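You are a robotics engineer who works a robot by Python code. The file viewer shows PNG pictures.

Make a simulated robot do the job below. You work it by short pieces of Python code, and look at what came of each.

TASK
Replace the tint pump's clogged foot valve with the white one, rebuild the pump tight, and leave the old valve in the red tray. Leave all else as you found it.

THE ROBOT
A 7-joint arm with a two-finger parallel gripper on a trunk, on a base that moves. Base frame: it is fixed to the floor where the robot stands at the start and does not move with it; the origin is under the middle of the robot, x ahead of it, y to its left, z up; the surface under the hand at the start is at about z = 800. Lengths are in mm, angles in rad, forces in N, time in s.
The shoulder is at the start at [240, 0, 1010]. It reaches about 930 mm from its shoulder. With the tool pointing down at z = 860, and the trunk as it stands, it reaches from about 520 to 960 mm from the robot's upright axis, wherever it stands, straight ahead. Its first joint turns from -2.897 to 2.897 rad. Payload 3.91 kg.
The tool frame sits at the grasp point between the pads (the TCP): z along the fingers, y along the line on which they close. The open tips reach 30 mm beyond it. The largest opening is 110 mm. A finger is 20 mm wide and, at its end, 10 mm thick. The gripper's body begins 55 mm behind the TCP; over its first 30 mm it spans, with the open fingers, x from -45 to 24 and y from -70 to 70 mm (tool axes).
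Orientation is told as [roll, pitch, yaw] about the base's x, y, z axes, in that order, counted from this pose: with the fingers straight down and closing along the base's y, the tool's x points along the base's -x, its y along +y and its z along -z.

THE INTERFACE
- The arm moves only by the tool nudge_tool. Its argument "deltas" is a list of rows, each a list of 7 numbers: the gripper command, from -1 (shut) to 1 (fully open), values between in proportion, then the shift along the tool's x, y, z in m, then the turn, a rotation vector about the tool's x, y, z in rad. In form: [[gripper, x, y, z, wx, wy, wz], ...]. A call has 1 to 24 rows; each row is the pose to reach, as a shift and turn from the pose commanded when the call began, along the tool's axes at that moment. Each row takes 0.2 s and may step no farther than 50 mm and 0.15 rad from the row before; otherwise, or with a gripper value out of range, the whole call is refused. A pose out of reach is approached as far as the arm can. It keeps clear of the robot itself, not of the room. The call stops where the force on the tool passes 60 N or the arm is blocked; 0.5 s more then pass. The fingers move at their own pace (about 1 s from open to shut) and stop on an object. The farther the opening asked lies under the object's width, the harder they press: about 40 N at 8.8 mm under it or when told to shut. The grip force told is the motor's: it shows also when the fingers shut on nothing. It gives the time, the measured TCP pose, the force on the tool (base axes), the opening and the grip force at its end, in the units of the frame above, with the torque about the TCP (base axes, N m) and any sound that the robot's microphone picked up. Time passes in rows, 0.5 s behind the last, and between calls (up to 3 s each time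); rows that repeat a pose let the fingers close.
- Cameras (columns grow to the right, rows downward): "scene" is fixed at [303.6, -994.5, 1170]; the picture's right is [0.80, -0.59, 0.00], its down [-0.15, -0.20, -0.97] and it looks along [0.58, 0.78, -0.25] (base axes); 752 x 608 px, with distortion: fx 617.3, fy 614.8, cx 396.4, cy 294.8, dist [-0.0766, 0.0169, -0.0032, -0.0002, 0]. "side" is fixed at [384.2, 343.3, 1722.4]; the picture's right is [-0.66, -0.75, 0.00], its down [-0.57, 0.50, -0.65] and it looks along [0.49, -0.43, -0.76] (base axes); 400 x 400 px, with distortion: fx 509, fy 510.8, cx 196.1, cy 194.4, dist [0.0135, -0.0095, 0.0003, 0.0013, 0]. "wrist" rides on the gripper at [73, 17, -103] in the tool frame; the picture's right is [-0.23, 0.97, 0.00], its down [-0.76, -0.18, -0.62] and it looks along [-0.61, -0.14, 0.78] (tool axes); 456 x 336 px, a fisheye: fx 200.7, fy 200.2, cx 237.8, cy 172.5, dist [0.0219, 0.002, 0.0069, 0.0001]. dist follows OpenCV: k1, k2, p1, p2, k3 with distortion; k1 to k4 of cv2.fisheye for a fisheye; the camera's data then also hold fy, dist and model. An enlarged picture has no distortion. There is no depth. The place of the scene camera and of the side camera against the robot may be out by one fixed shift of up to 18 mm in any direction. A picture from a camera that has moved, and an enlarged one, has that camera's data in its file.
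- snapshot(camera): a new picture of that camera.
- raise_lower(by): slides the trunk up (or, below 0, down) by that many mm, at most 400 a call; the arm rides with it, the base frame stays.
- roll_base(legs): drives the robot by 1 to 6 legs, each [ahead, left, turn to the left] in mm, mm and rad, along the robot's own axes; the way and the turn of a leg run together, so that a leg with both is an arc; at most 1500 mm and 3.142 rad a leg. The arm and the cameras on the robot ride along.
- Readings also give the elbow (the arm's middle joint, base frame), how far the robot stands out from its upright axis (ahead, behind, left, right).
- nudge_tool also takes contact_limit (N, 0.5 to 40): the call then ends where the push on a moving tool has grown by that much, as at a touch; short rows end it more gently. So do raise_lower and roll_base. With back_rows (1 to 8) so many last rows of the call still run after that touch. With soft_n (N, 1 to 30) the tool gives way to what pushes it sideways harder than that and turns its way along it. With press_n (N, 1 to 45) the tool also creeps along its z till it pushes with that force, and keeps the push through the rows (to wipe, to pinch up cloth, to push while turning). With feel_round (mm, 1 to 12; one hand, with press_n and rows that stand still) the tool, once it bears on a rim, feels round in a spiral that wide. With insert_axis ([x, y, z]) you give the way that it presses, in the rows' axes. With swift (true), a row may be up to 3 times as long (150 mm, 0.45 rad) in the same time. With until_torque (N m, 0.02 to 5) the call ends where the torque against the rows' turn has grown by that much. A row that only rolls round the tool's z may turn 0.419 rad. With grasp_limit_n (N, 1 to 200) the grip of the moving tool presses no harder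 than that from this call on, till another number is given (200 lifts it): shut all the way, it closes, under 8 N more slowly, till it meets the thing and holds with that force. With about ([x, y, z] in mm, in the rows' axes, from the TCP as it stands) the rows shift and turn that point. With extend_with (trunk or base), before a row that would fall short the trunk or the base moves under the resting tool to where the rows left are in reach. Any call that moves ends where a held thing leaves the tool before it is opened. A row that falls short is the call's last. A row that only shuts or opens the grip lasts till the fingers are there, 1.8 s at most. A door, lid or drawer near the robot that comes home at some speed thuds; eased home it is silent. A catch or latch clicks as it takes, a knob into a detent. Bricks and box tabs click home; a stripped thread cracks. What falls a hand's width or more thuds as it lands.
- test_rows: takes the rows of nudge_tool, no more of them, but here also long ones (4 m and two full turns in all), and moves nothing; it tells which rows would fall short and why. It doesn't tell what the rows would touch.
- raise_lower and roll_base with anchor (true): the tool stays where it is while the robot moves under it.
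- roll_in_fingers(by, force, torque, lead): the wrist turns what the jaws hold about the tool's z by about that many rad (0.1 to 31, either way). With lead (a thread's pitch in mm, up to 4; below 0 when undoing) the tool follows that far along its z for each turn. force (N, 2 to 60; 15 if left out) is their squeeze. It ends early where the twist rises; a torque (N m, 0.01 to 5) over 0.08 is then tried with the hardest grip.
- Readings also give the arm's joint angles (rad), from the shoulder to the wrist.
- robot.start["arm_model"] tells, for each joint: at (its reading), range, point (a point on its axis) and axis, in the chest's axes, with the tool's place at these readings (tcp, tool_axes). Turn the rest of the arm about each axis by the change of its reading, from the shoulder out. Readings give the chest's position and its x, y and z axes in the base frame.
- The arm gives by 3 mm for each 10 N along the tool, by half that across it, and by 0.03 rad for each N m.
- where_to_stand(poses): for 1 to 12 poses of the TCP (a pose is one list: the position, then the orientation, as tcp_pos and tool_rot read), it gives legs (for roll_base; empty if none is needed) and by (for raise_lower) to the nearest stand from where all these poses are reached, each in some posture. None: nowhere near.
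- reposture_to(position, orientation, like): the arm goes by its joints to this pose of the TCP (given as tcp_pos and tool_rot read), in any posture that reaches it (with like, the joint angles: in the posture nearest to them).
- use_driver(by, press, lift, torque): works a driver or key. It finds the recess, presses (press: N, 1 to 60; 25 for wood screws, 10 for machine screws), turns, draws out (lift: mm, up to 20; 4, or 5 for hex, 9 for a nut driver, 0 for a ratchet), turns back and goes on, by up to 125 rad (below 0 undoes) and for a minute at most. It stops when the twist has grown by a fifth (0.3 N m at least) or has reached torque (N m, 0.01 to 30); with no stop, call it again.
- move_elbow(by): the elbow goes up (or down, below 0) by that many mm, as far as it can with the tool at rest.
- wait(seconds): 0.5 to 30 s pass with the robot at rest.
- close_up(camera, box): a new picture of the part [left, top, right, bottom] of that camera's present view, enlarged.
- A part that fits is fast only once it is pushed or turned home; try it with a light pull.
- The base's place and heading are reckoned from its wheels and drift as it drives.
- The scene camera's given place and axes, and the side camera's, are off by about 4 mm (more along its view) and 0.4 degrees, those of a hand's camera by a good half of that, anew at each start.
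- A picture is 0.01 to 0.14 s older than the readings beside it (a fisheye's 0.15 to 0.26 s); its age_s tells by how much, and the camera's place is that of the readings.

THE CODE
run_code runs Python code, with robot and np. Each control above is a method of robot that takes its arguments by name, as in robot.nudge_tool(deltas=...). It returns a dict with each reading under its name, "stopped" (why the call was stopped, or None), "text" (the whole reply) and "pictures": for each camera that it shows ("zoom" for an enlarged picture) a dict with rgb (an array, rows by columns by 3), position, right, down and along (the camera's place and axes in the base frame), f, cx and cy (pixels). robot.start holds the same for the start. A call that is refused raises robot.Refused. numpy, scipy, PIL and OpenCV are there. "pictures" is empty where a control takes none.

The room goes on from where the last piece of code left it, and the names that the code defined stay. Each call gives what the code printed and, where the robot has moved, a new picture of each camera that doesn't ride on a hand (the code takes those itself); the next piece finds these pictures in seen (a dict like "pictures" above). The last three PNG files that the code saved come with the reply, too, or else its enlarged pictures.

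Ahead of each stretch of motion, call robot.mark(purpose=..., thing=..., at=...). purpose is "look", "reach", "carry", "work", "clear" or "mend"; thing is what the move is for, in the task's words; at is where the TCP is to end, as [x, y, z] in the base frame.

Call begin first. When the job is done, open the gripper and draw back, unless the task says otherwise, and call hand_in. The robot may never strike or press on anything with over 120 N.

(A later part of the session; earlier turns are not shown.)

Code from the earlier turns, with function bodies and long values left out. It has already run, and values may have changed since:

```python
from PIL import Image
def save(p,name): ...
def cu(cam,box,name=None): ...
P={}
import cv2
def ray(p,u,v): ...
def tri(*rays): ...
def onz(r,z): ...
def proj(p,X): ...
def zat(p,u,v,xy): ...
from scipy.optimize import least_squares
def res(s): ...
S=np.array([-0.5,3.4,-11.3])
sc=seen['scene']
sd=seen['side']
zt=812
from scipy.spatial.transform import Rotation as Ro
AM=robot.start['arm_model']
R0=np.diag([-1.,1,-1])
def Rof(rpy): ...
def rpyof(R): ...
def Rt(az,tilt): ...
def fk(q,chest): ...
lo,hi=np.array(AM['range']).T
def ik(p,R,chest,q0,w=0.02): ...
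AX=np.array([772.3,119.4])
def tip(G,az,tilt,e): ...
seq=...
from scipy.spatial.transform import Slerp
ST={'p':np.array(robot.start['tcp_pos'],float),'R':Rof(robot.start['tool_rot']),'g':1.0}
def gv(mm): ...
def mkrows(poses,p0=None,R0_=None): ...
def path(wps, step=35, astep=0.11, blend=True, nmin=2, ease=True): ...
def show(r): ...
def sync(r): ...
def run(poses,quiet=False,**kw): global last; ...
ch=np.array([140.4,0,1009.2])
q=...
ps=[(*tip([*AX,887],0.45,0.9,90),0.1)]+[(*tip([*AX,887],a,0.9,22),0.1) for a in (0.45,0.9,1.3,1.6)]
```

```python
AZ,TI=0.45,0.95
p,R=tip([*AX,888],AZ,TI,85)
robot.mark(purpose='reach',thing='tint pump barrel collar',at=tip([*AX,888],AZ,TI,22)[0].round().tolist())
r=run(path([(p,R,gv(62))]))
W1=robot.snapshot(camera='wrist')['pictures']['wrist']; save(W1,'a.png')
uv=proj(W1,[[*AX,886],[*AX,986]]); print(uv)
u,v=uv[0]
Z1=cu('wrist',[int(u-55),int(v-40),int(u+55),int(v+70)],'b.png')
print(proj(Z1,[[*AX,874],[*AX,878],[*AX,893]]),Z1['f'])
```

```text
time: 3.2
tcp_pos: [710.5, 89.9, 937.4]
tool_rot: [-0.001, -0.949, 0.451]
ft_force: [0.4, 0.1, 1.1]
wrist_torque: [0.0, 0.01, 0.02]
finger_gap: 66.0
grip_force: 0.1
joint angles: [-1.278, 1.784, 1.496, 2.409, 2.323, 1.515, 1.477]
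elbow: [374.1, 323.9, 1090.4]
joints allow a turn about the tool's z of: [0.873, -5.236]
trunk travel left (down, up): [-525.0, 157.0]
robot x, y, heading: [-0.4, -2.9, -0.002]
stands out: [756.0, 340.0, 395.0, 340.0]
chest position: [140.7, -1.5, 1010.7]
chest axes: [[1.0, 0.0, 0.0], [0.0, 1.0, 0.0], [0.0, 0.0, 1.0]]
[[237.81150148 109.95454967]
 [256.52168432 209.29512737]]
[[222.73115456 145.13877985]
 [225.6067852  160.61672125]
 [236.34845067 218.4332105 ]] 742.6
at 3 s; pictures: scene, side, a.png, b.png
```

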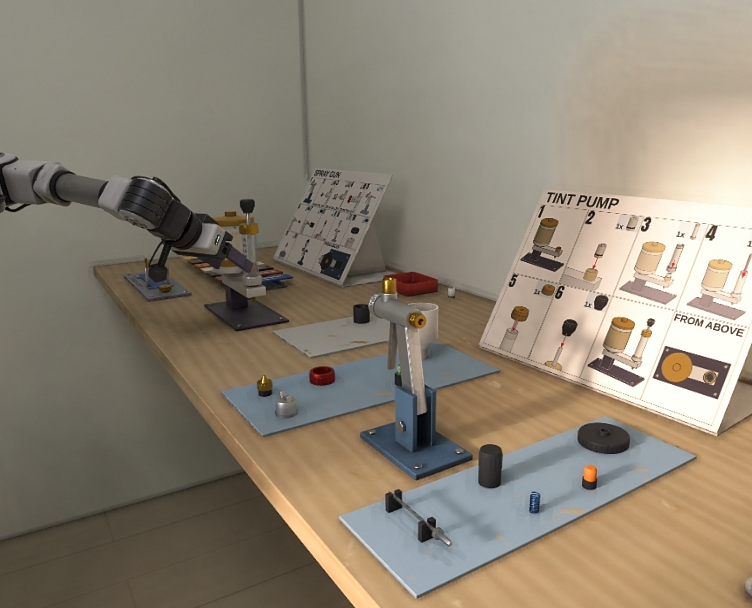

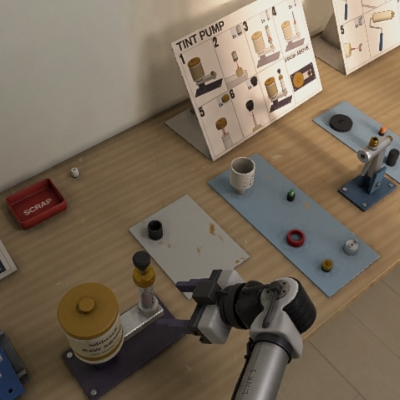

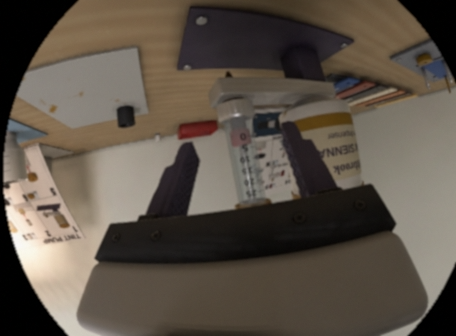

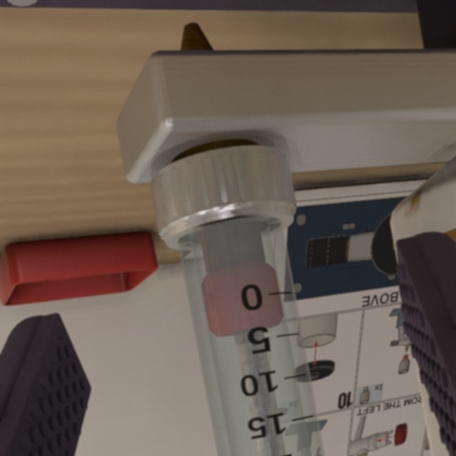

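```python
def circ(c,r,n=48,R=None):
    a=np.linspace(0,2*np.pi,n); pts=np.stack([r*np.cos(a),r*np.sin(a),0*a],1)
    if R is not None: pts=pts@R.T
    return pts+np.array(c,float)
def overlay(p,curves,name,sc=2):
    im=cv2.resize(np.asarray(p['rgb']).astype(np.uint8),None,fx=sc,fy=sc,interpolation=cv2.INTER_CUBIC)
    im=np.ascontiguousarray((255*(im/255.)**0.75).astype(np.uint8))
    for c in curves:
        uv=(proj(p,c)+0.5)*sc-0.5
        cv2.polylines(im,[np.round(uv*16).astype(np.int32)],False,(0,255,0),1,cv2.LINE_AA,4)
    Image.fromarray(im).save(name)
def fingers(r):
    p=np.array(r['tcp_pos']); R=Rof(r['tool_rot']); g=r['finger_gap']/2
    return [np.array([[10,s*g,-20],[10,s*g,30],[-10,s*g,30],[-10,s*g,-20]])@R.T+p for s in (1,-1)]
overlay(Z1,[circ([*AX,878],18.4),circ([*AX,893],18.4),circ([*AX,874],13),circ([*AX,930],13.5)]+fingers(last),'a.png')
def shifted(p,s=None):
    q=dict(p); q['position']=np.array(p['position'])+(S if s is None else s); return q
Zs=shifted(cu('scene',[205,220,305,300]))
overlay(Zs,[circ([*AX,878],18.4),circ([*AX,893],18.4),circ([*AX,994],18.4)]+fingers(last),'b.png',1)
Zd=shifted(cu('side',[125,255,205,335]))
overlay(Zd,[circ([*AX,878],18.4),circ([*AX,893],18.4),circ([*AX,994],18.4)]+fingers(last),'c.png',2)
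```

```text
at 3 s; pictures: a.png, b.png, c.png
```

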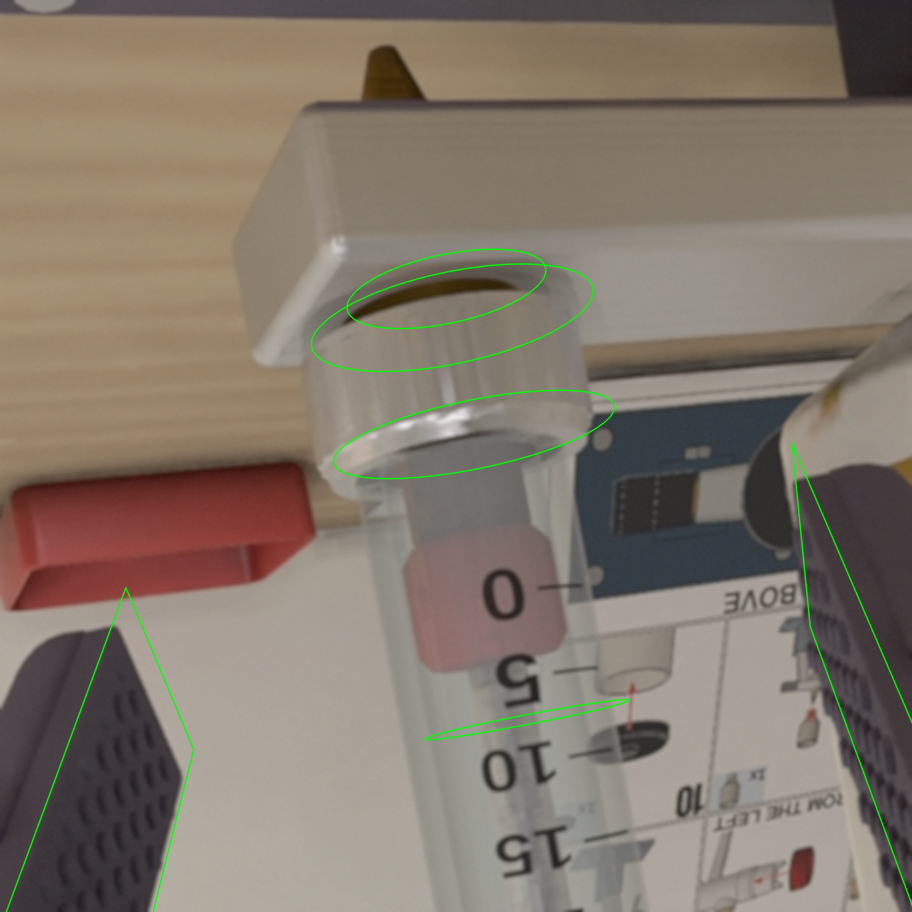

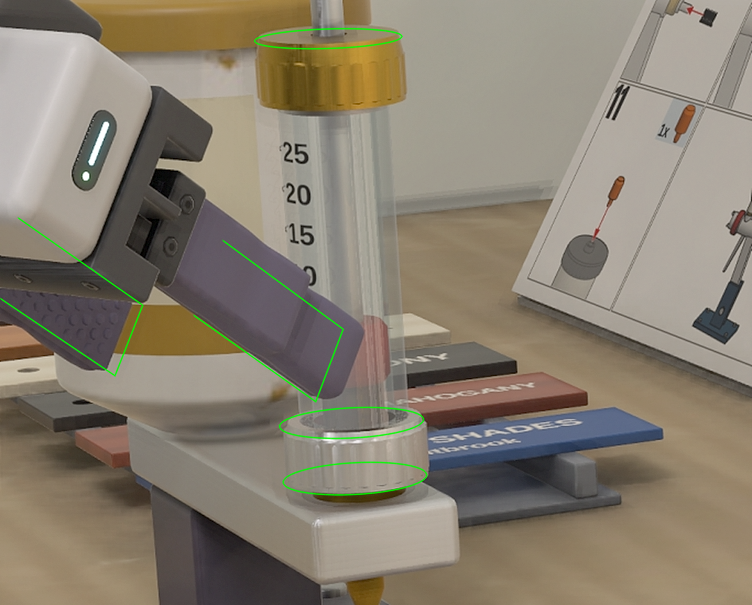

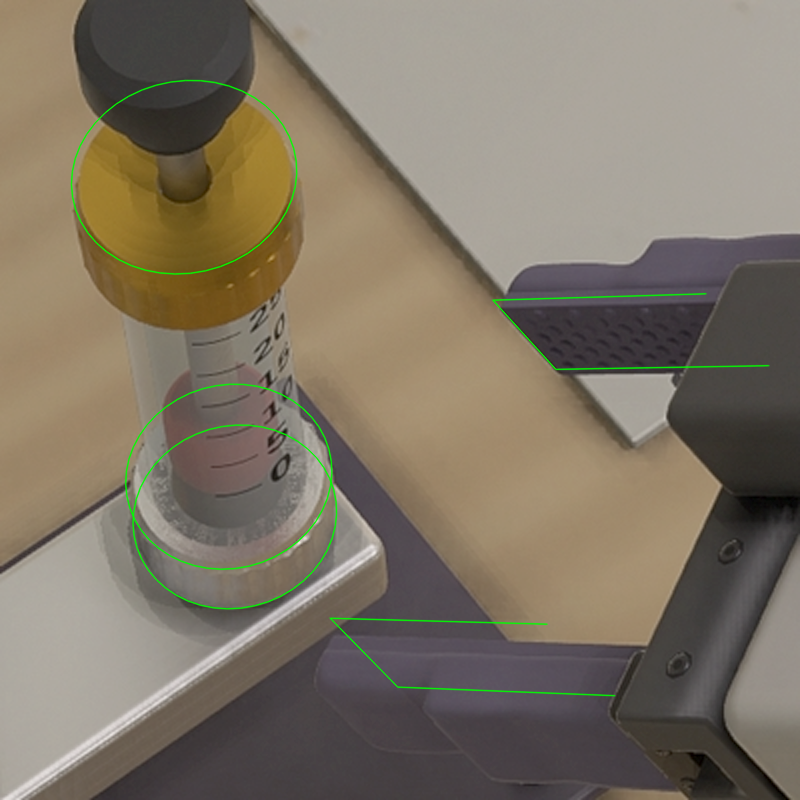

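```python
AX=np.array([773.2,117.6])
p,R=tip([*AX,890],AZ,TI,23)
r=run(path([(p,R,gv(50))],step=22),quiet=True); show(r)
r=run([(p,R,-1)])
Zs=shifted(cu('scene',[205,220,305,300],'b.png'))
Zw=cu('wrist',[185,110,305,230],'a.png')
```

```text
{'time': 4.6, 'stopped': None, 'tcp_pos': [757.5, 110.7, 903.9], 'tool_rot': [0.0, -0.949, 0.451], 'ft_force': [-0.4, -0.4, 0.1], 'wrist_torque': [-0.03, 0.01, 0.01], 'finger_gap': 50.2, 'grip_force': 0.1, 'joint angles': [-1.23, 1.724, 1.613, 2.265, 2.438, 1.421, 1.518], 'elbow': [394.8, 327.3, 1062.8]}
time: 5.6
tcp_pos: [757.3, 111.0, 903.8]
tool_rot: [0.0, -0.949, 0.451]
ft_force: [-0.4, -0.6, 0.6]
mean force: [0.04, -0.21, -0.18]
wrist_torque: [0.0, 0.03, 0.13]
finger_gap: 35.3
grip_force: 39.5
joint angles: [-1.232, 1.724, 1.613, 2.267, 2.438, 1.419, 1.52]
elbow: [392.9, 323.5, 1067.1]
joints allow a turn about the tool's z of: [1.745, -5.236]
trunk travel left (down, up): [-525.0, 157.0]
robot x, y, heading: [-0.4, -2.9, -0.002]
stands out: [796.0, 340.0, 395.0, 340.0]
chest position: [139.2, -0.1, 1011.7]
chest axes: [[1.0, -0.0001, 0.0], [0.0001, 1.0, 0.0], [0.0, 0.0, 1.0]]
at 6 s; pictures: scene, side, b.png, a.png
```

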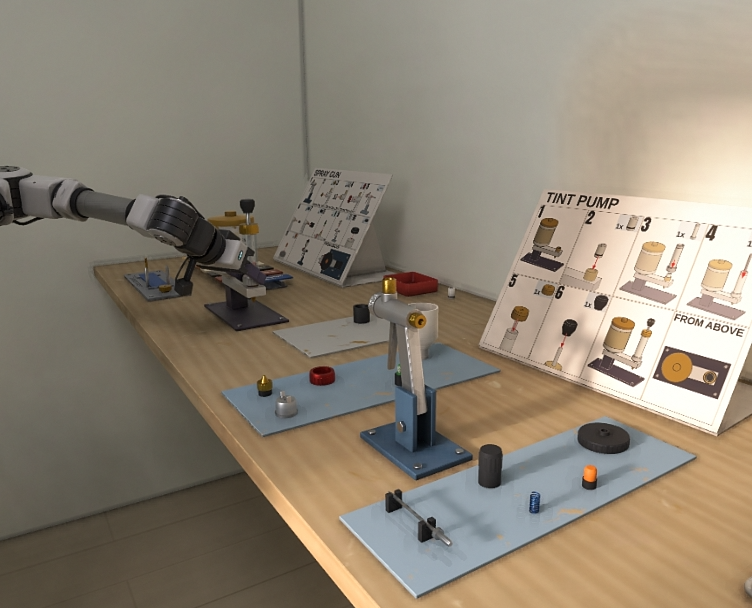

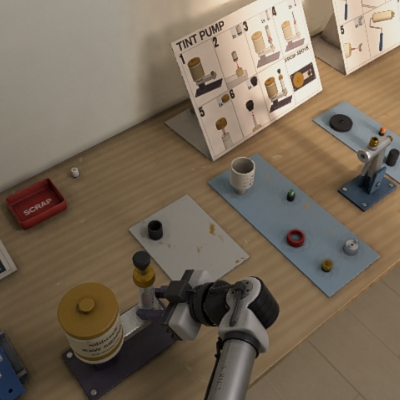

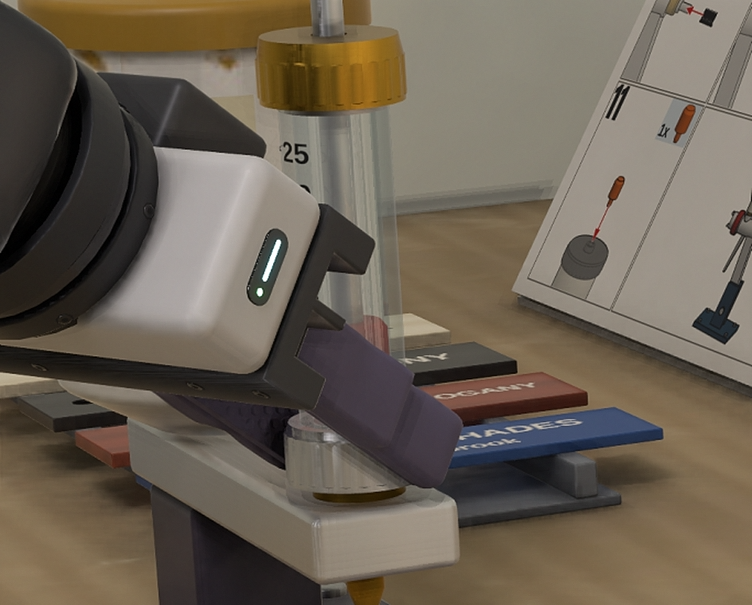

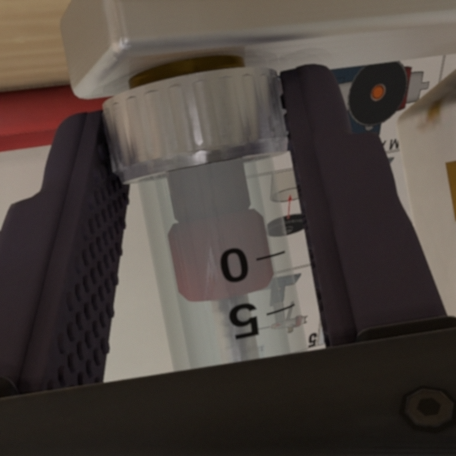

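```python
robot.mark(purpose='work',thing='tint pump barrel collar',at=tip([*AX,890],1.35,TI,23)[0].round().tolist())
def tz(r):
    F=np.array(r['ft_force']); M=np.array(r['wrist_torque']); d=(np.array(r['tcp_pos'])-np.array([*AX,890]))/1000
    return (M+np.cross(d,F)).round(2)
r=run([(*tip([*AX,890],AZ+a,TI,23),-1) for a in (0.02,0.045,0.07)],quiet=True); show(r); print(tz(r)); print(r['text'][-200:])
Zw=cu('wrist',[185,110,305,230],'a.png')
Zs=shifted(cu('scene',[205,220,305,300],'b.png'))
```

```text
{'time': 6.5, 'stopped': None, 'tcp_pos': [757.1, 108.3, 903.1], 'tool_rot': [-0.001, -0.949, 0.511], 'ft_force': [-1.2, 0.0, 0.4], 'wrist_torque': [-0.01, 0.01, -0.29], 'finger_gap': 35.3, 'grip_force': 40.2, 'joint angles': [-1.197, 1.726, 1.616, 2.251, 2.431, 1.484, 1.47], 'elbow': [403.2, 317.1, 1066.2]}
[-0.01  0.   -0.3 ]
0]
robot x, y, heading: [-0.4, -2.9, -0.002]
stands out: [797.0, 340.0, 389.0, 340.0]
chest position: [139.2, 0.0, 1011.8]
chest axes: [[1.0, 0.0001, 0.0], [-0.0001, 1.0, -0.0001], [0.0, 0.0001, 1.0]]
at 7 s; pictures: scene, side, a.png, b.png
```

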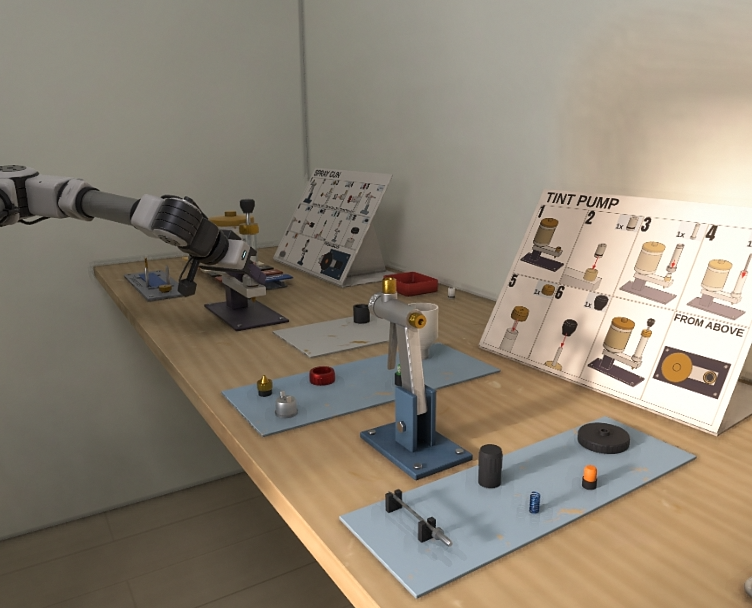

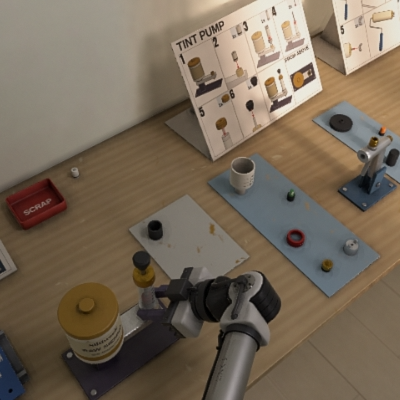

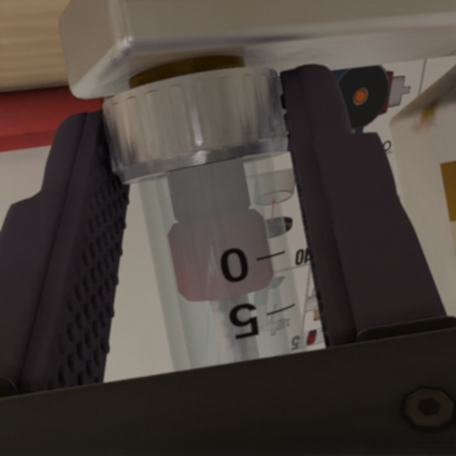

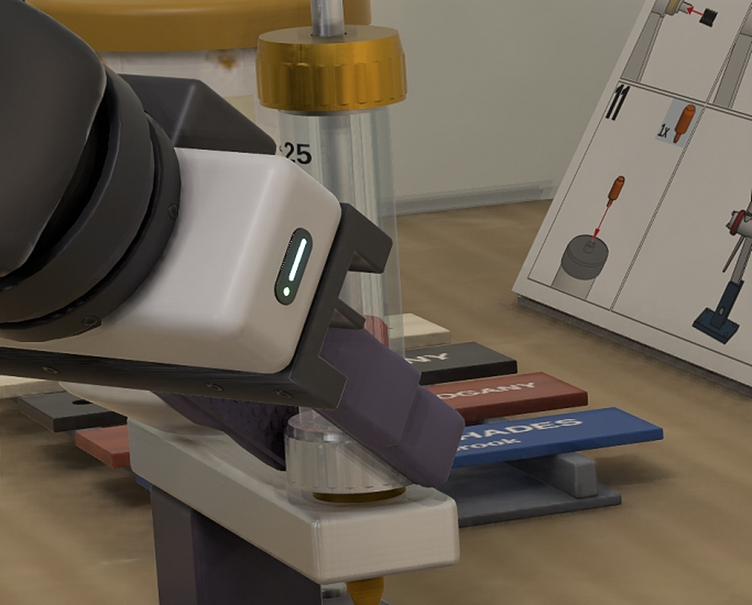

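```python
r=run([(*tip([*AX,890+0.25*(a-AZ)],a,TI,23),-1) for a in (0.58,0.68,0.78,0.88,0.98,1.08,1.18,1.28,1.35)],quiet=True); show(r); print(tz(r))
Zw=cu('wrist',[185,110,305,230],'a.png')
Zd=shifted(cu('side',[115,245,195,325],'b.png'))
```

```text
{'time': 8.7, 'stopped': None, 'tcp_pos': [770.1, 98.2, 903.5], 'tool_rot': [-0.001, -0.953, 1.345], 'ft_force': [2.5, 1.4, 1.2], 'wrist_torque': [-0.09, 0.06, -0.1], 'finger_gap': 35.3, 'grip_force': 40.4, 'joint angles': [-0.749, 1.909, 1.812, 1.824, 1.969, 1.943, 0.829], 'elbow': [516.4, 204.5, 1120.7]}
[-0.13  0.1  -0.06]
at 9 s; pictures: scene, side, a.png, b.png
```

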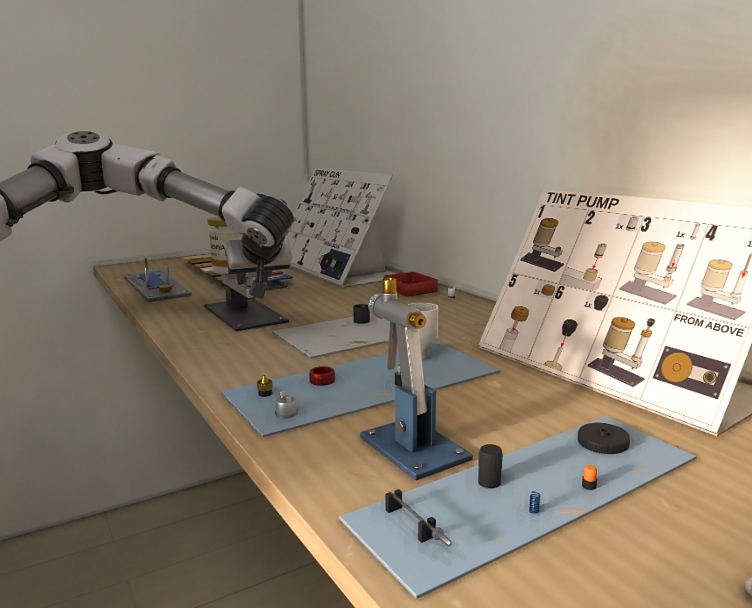

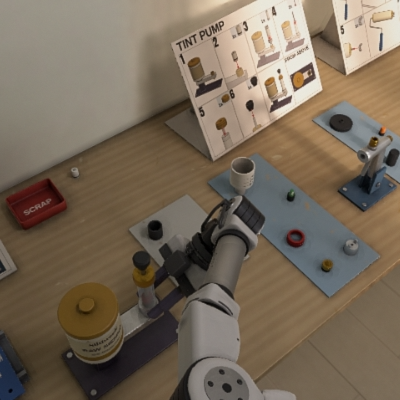

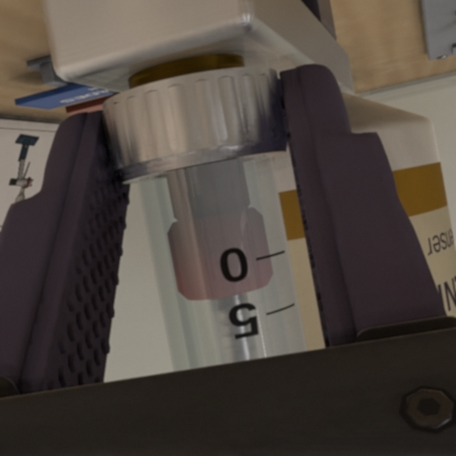

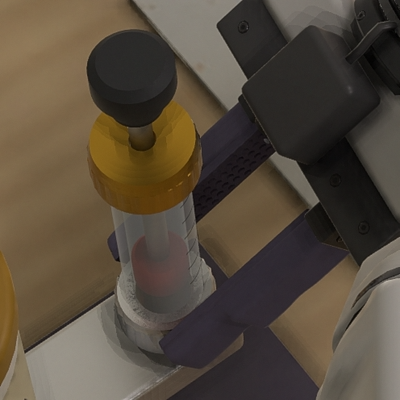

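```python
az=1.35; dv=np.array([np.cos(az),np.sin(az),0])
pe=np.array([*AX,942])-70*dv
robot.mark(purpose='clear',thing='tint pump barrel collar',at=pe.round().tolist())
p,R=ST['p'],ST['R']
r=run([(p,R,gv(52))],quiet=True)
r=run(path([(p-25*R[:,2],Rt(az,0.85),gv(56)),(pe,Rt(az,0.5),gv(62))],step=22,astep=0.1),quiet=True); show(r)
robot.mark(purpose='reach',thing='tint pump barrel unit, by its cap',at=[773,118,1006])
r=robot.raise_lower(by=145); show(r); sync(r)
r=robot.roll_base(legs=[[190,-100,0]],anchor=True); print(r['text']); sync(r); last=r
```

```text
{'time': 11.7, 'stopped': None, 'tcp_pos': [757.0, 51.3, 941.2], 'tool_rot': [-0.002, -0.501, 1.351], 'ft_force': [0.2, -0.2, -0.4], 'wrist_torque': [-0.02, -0.01, 0.02], 'finger_gap': 64.3, 'grip_force': 0.1, 'joint angles': [-0.826, 1.883, 1.538, 1.772, 1.644, 1.866, 0.897], 'elbow': [500.1, 228.0, 1122.5]}
{'time': 14.2, 'stopped': None, 'tcp_pos': [757.4, 49.6, 1085.9], 'tool_rot': [-0.001, -0.501, 1.348], 'ft_force': [-0.2, -0.1, 0.6], 'wrist_torque': [0.0, -0.01, -0.01], 'finger_gap': 61.2, 'grip_force': 0.0, 'joint angles': [-0.826, 1.892, 1.543, 1.772, 1.635, 1.859, 0.897], 'elbow': [497.8, 227.2, 1268.1]}
time: 19.2
tcp_pos: [752.9, 53.3, 1086.9]
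tool_rot: [-0.001, -0.499, 1.355]
ft_force: [0.2, -0.8, 0.1]
wrist_torque: [0.05, 0.01, 0.02]
finger_gap: 61.2
grip_force: 0.1
joint angles: [-1.447, 1.874, 1.307, 2.388, 1.548, 1.859, 0.866]
elbow: [500.9, 235.1, 1270.7]
trunk travel left (down, up): [-669.0, 14.0]
robot x, y, heading: [186.7, -100.6, 0.008]
stands out: [621.0, 340.0, 408.0, 340.0]
chest position: [325.8, -100.5, 1154.2]
chest axes: [[1.0, 0.0058, -0.0002], [-0.0058, 1.0, -0.0001], [0.0002, 0.0001, 1.0]]
at 19 s; pictures: scene, side
```

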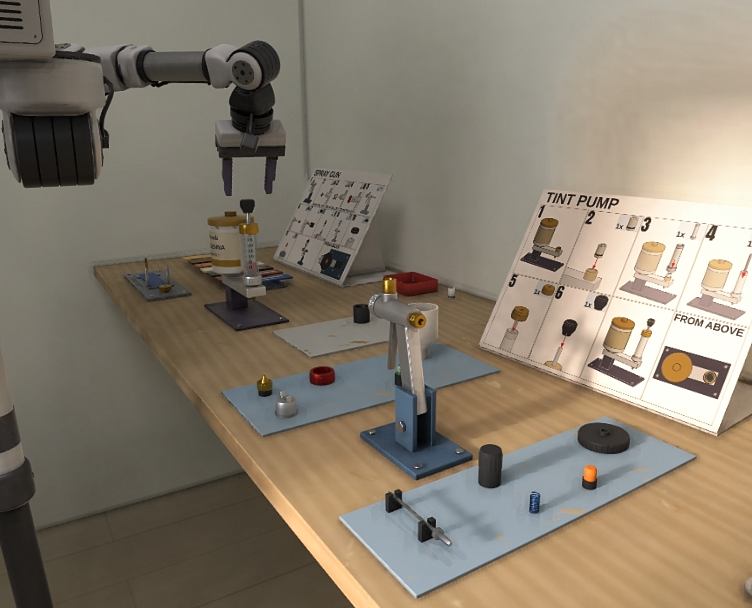

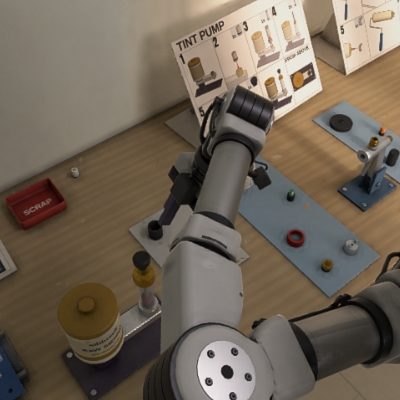

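```python
def pump(ax,dz=0):
    return [circ([*ax,877+dz],18.4),circ([*ax,893+dz],18.4),circ([*ax,978+dz],18.4),circ([*ax,993.5+dz],18.4),circ([*ax,1038+dz],14.2)]
W=robot.snapshot(camera='wrist')['pictures']['wrist']; u,v=proj(W,[[*AX,1000]])[0]; print(u,v)
Zw=cu('wrist',[int(u-70),int(v-60),int(u+70),int(v+80)])
overlay(Zw,pump(AX)+fingers(last),'a.png')
Zs=shifted(cu('scene',[190,150,310,250]))
overlay(Zs,pump(AX)+fingers(last),'b.png',1)
Zd=shifted(cu('side',[120,190,220,290]))
overlay(Zd,pump(AX)+fingers(last),'c.png',2)
```

```text
237.23097287824535 121.42782893790103
at 19 s; pictures: a.png, b.png, c.png
```

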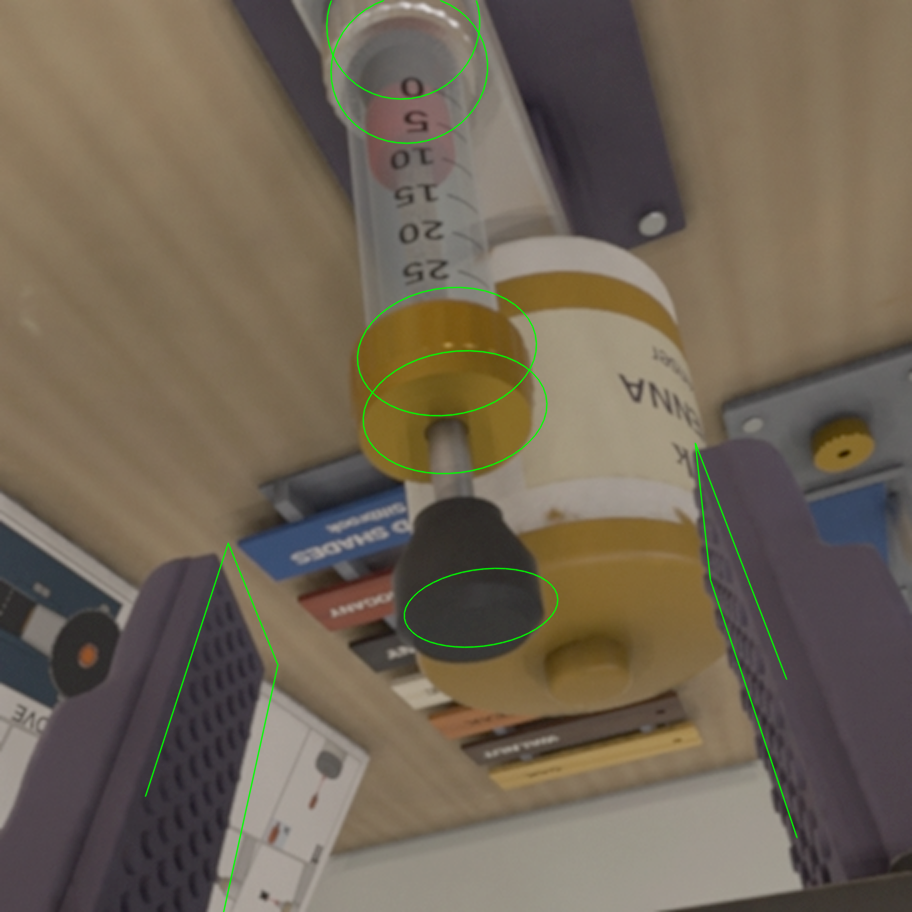

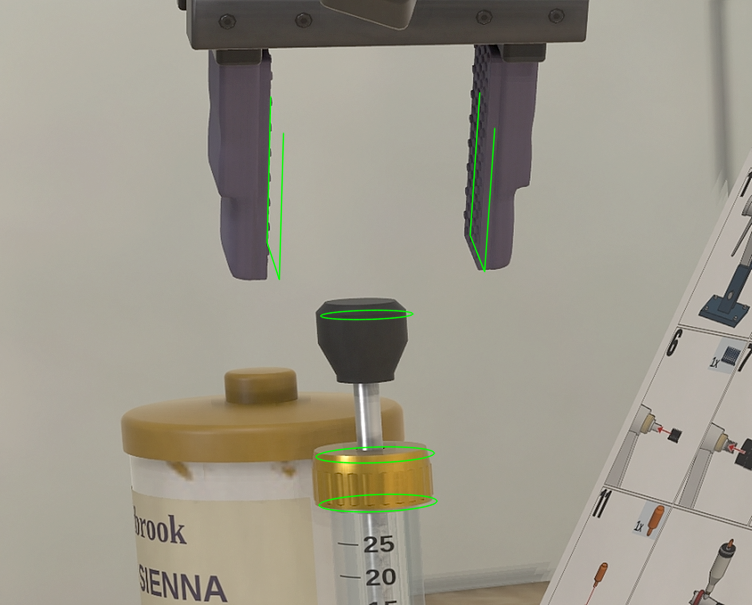

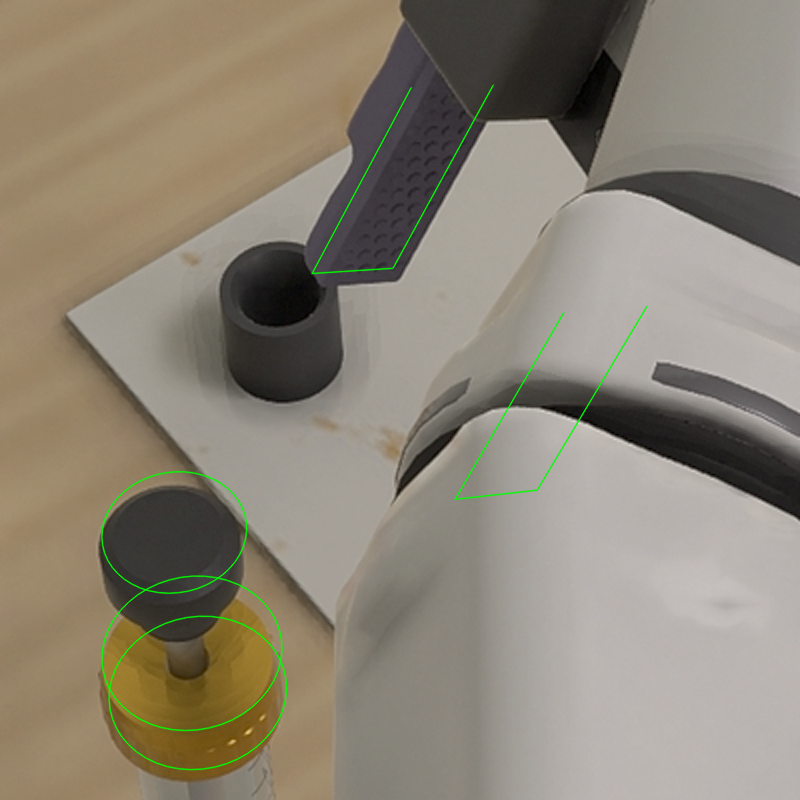

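```python
AX=np.array([775.0,118.0]); YW=1.35
Rv=Rt(YW,0)
r=run(path([([*(AX+[-2,-6]),1082],Rt(YW,0.06),gv(56)),([*AX,1062],Rv,gv(54)),([*AX,1040],Rv,gv(52))],step=22,astep=0.1),quiet=True); show(r)
Zw=cu('wrist',[175,85,305,215])
overlay(Zw,pump(AX)+fingers(last),'a.png')
Zs=shifted(cu('scene',[200,170,300,250]))
overlay(Zs,pump(AX)+fingers(last),'b.png',1)
```

```text
{'time': 21.8, 'stopped': None, 'tcp_pos': [775.5, 118.0, 1040.6], 'tool_rot': [0.003, -0.008, 1.353], 'ft_force': [-0.3, 0.1, 0.1], 'wrist_torque': [0.0, 0.02, 0.01], 'finger_gap': 52.1, 'grip_force': 0.1, 'joint angles': [-1.616, 1.719, 1.403, 2.096, 1.363, 1.642, 1.295], 'elbow': [443.7, 256.5, 1211.2]}
at 22 s; pictures: scene, side, a.png, b.png
```

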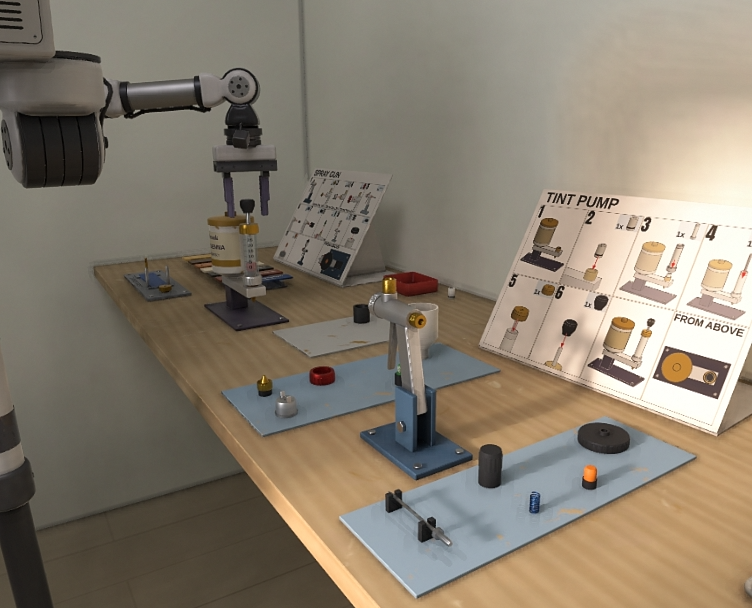

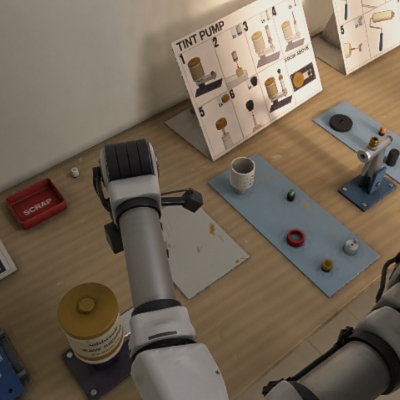

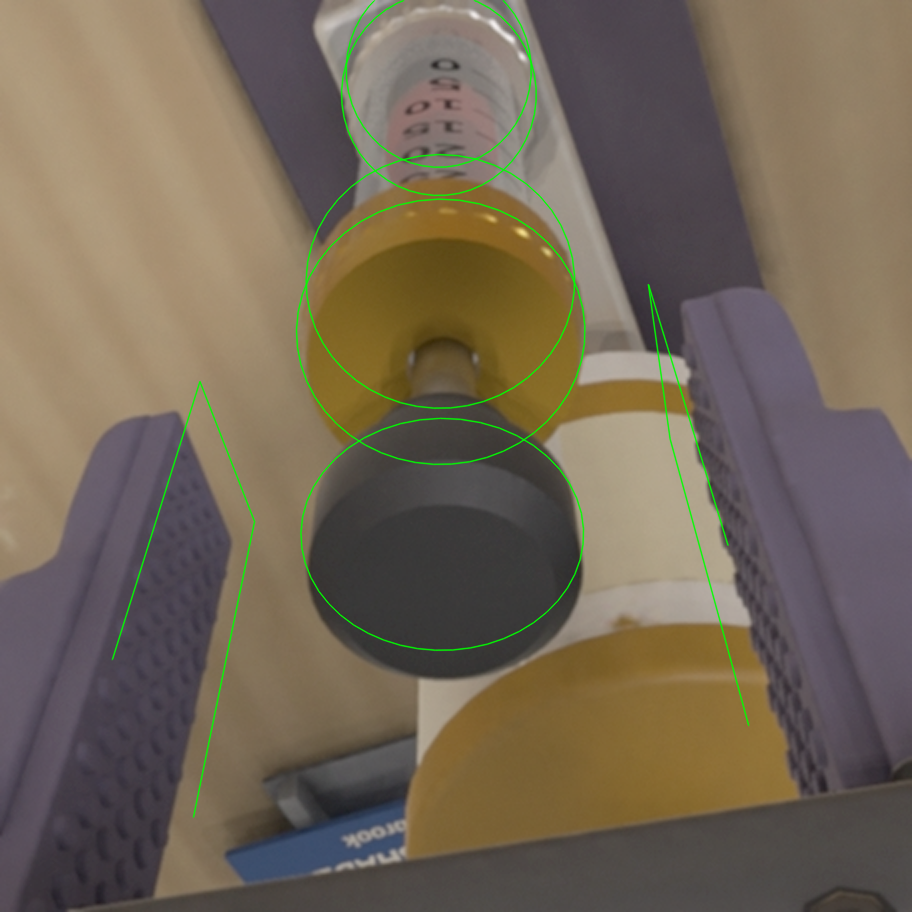

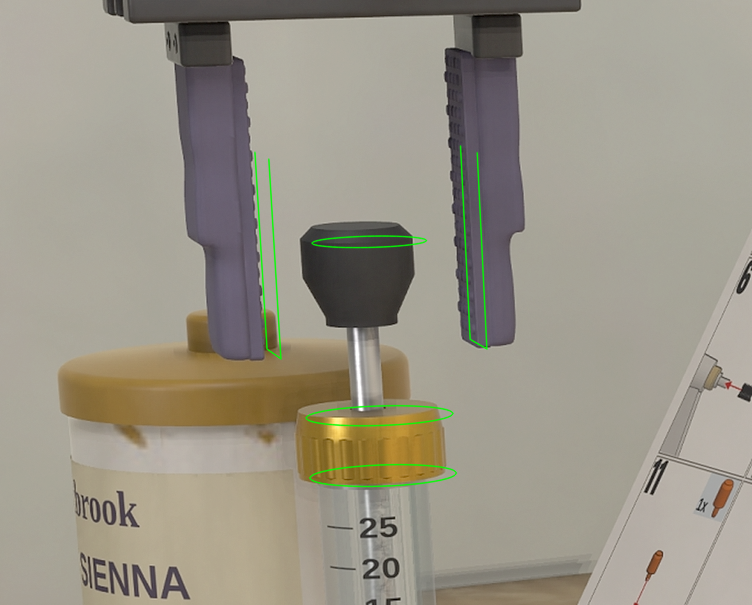

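```python
Zn=cu('scene',[225,180,305,260])
def shift_between(A,B,box):
    x0,y0,x1,y1=box
    a=cv2.cvtColor(np.asarray(A['rgb']).astype(np.uint8),cv2.COLOR_RGB2GRAY).astype(np.float32)
    b=cv2.cvtColor(np.asarray(B['rgb']).astype(np.uint8),cv2.COLOR_RGB2GRAY).astype(np.float32)
    res=cv2.matchTemplate(b,a[y0:y1,x0:x1],cv2.TM_CCOEFF_NORMED); _,m,_,(x,y)=cv2.minMaxLoc(res)
    def sub(l,c,r): return 0.5*(l-r)/(l-2*c+r)
    return x-x0+sub(*res[y,x-1:x+2]), y-y0+sub(*res[y-1:y+2,x]), m
print(shift_between(P['s3'],Zn,(175,135,235,262)), Zn['f']/1177)
r=run(path([([*AX,1007],Rv,gv(46))],step=18),quiet=True); show(r)
save(Zn,'a.png')
```

```text
(np.float32(-0.05458446), np.float32(-0.05110763), 0.9980804920196533) 3.924214103653356
{'time': 23.4, 'stopped': None, 'tcp_pos': [776.7, 117.3, 1007.0], 'tool_rot': [0.003, -0.007, 1.353], 'ft_force': [0.1, -0.2, -0.3], 'wrist_torque': [-0.03, 0.02, -0.01], 'finger_gap': 46.4, 'grip_force': 0.0, 'joint angles': [-1.613, 1.682, 1.47, 2.114, 1.428, 1.604, 1.286], 'elbow': [444.9, 257.9, 1200.1]}
at 23 s; pictures: scene, side, a.png
```

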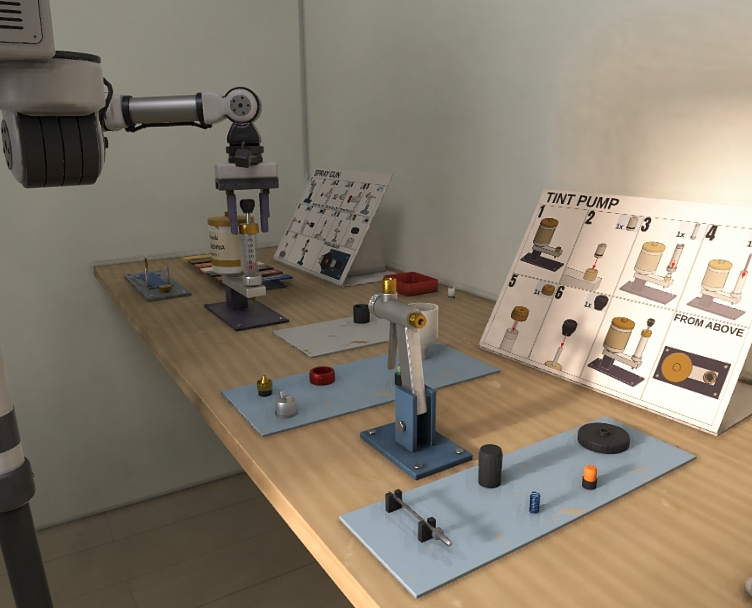

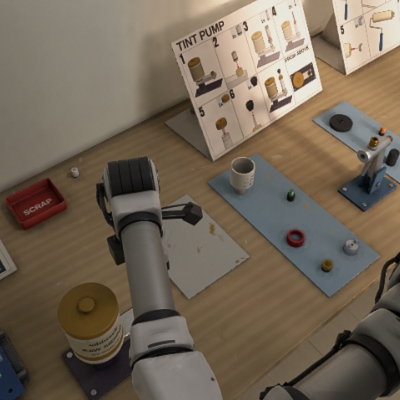

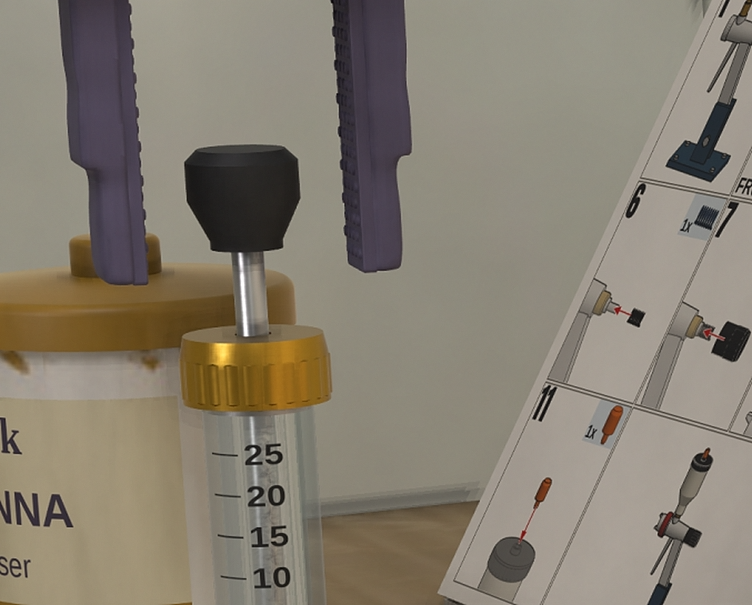

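```python
robot.mark(purpose='work',thing='tint pump barrel unit: unscrew',at=[775,118,1012])
r=robot.roll_in_fingers(by=-3.0,force=20,lead=-1.5); print(r['text']); last=r
Zn2=cu('scene',[225,180,305,260],'a.png')
Zn3=cu('scene',[205,220,305,300],'b.png')
print(shift_between(Zn,Zn2,(190,135,295,262)))
```

```text
time: 43.9
tcp_pos: [776.1, 117.2, 1009.1]
tool_rot: [-0.002, -0.003, 2.261]
ft_force: [-0.4, -0.5, -0.3]
mean force: [-0.12, 0.26, 0.08]
wrist_torque: [0.02, 0.03, 0.02]
finger_gap: 56.8
grip_force: 0.0
joint angles: [-1.566, 1.417, 1.307, 2.114, 1.573, 1.878, 0.361]
elbow: [459.7, 257.2, 1108.4]
trunk travel left (down, up): [-667.0, 16.0]
robot x, y, heading: [186.8, -100.7, 0.008]
stands out: [649.0, 340.0, 427.0, 340.0]
chest position: [327.4, -100.9, 1151.1]
chest axes: [[1.0, 0.0058, 0.0], [-0.0058, 1.0, 0.0], [0.0, 0.0, 1.0]]
fingers rolled: -3.002
strokes: 3
(np.float32(162.13638), np.float32(338.16904), 0.5883315801620483)
at 44 s; pictures: scene, side, a.png, b.png
```

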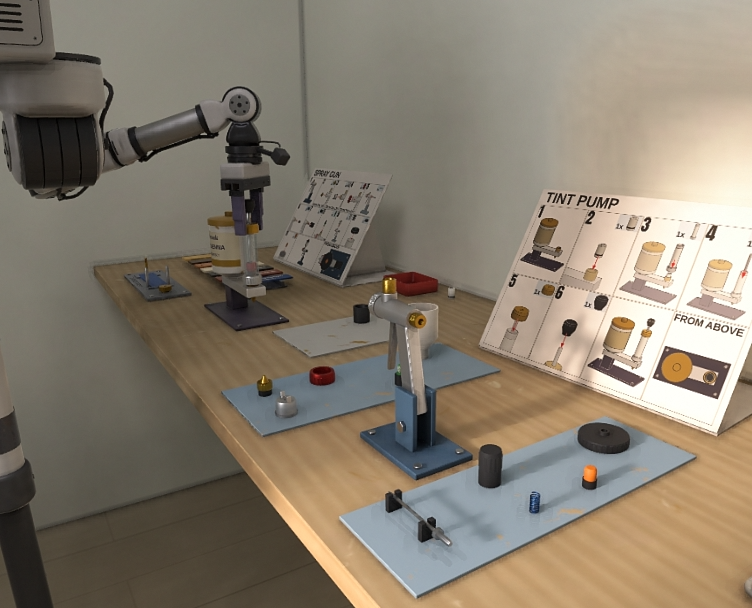

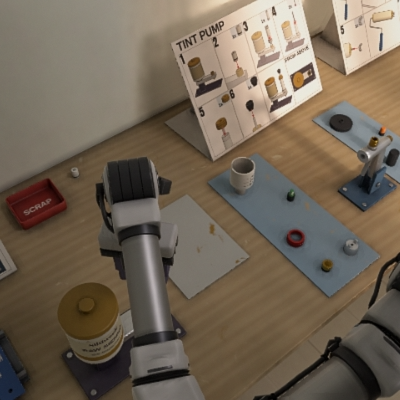

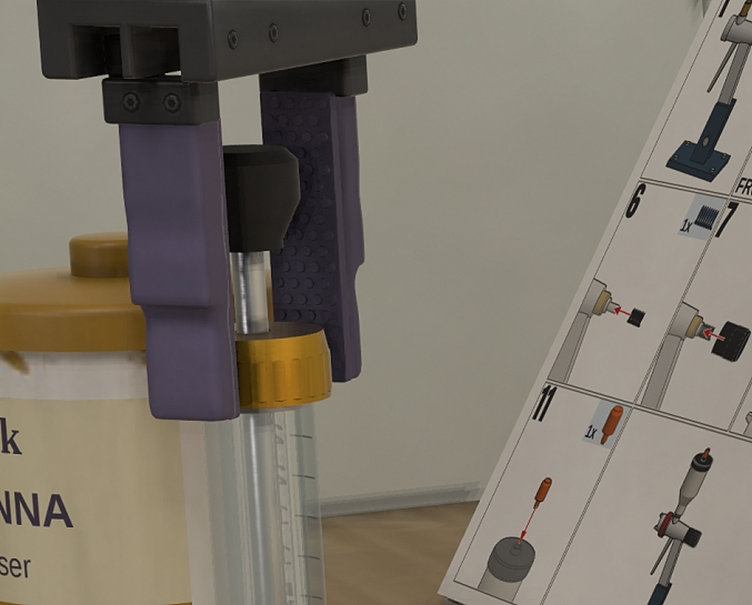

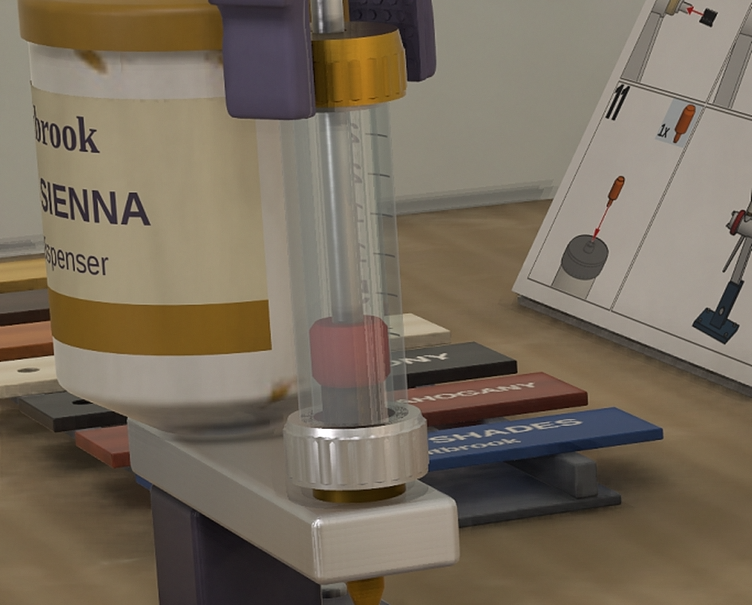

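```python
r=robot.roll_in_fingers(by=-16.0,force=20,lead=-1.5); print(r['text']); last=r
Zn2=cu('scene',[225,180,305,260],'a.png')
Zn3=cu('scene',[205,220,305,300],'b.png')
```

```text
time: 107.3
tcp_pos: [775.5, 118.7, 1013.2]
tool_rot: [-0.01, 0.007, -1.052]
ft_force: [-0.7, -0.3, 0.0]
mean force: [0.09, 0.02, -0.04]
wrist_torque: [0.02, 0.01, 0.0]
finger_gap: 56.8
grip_force: 0.0
joint angles: [-1.625, 1.904, 1.58, 2.105, 1.283, 1.407, -2.536]
elbow: [443.4, 243.7, 1271.2]
trunk travel left (down, up): [-668.0, 15.0]
robot x, y, heading: [186.8, -100.7, 0.008]
stands out: [651.0, 340.0, 416.0, 340.0]
chest position: [324.9, -101.0, 1152.3]
chest axes: [[1.0, 0.0058, 0.0], [-0.0058, 1.0, 0.0], [0.0, 0.0, 1.0]]
fingers rolled: -15.533
strokes: 6
at 107 s; pictures: scene, side, a.png, b.png
```

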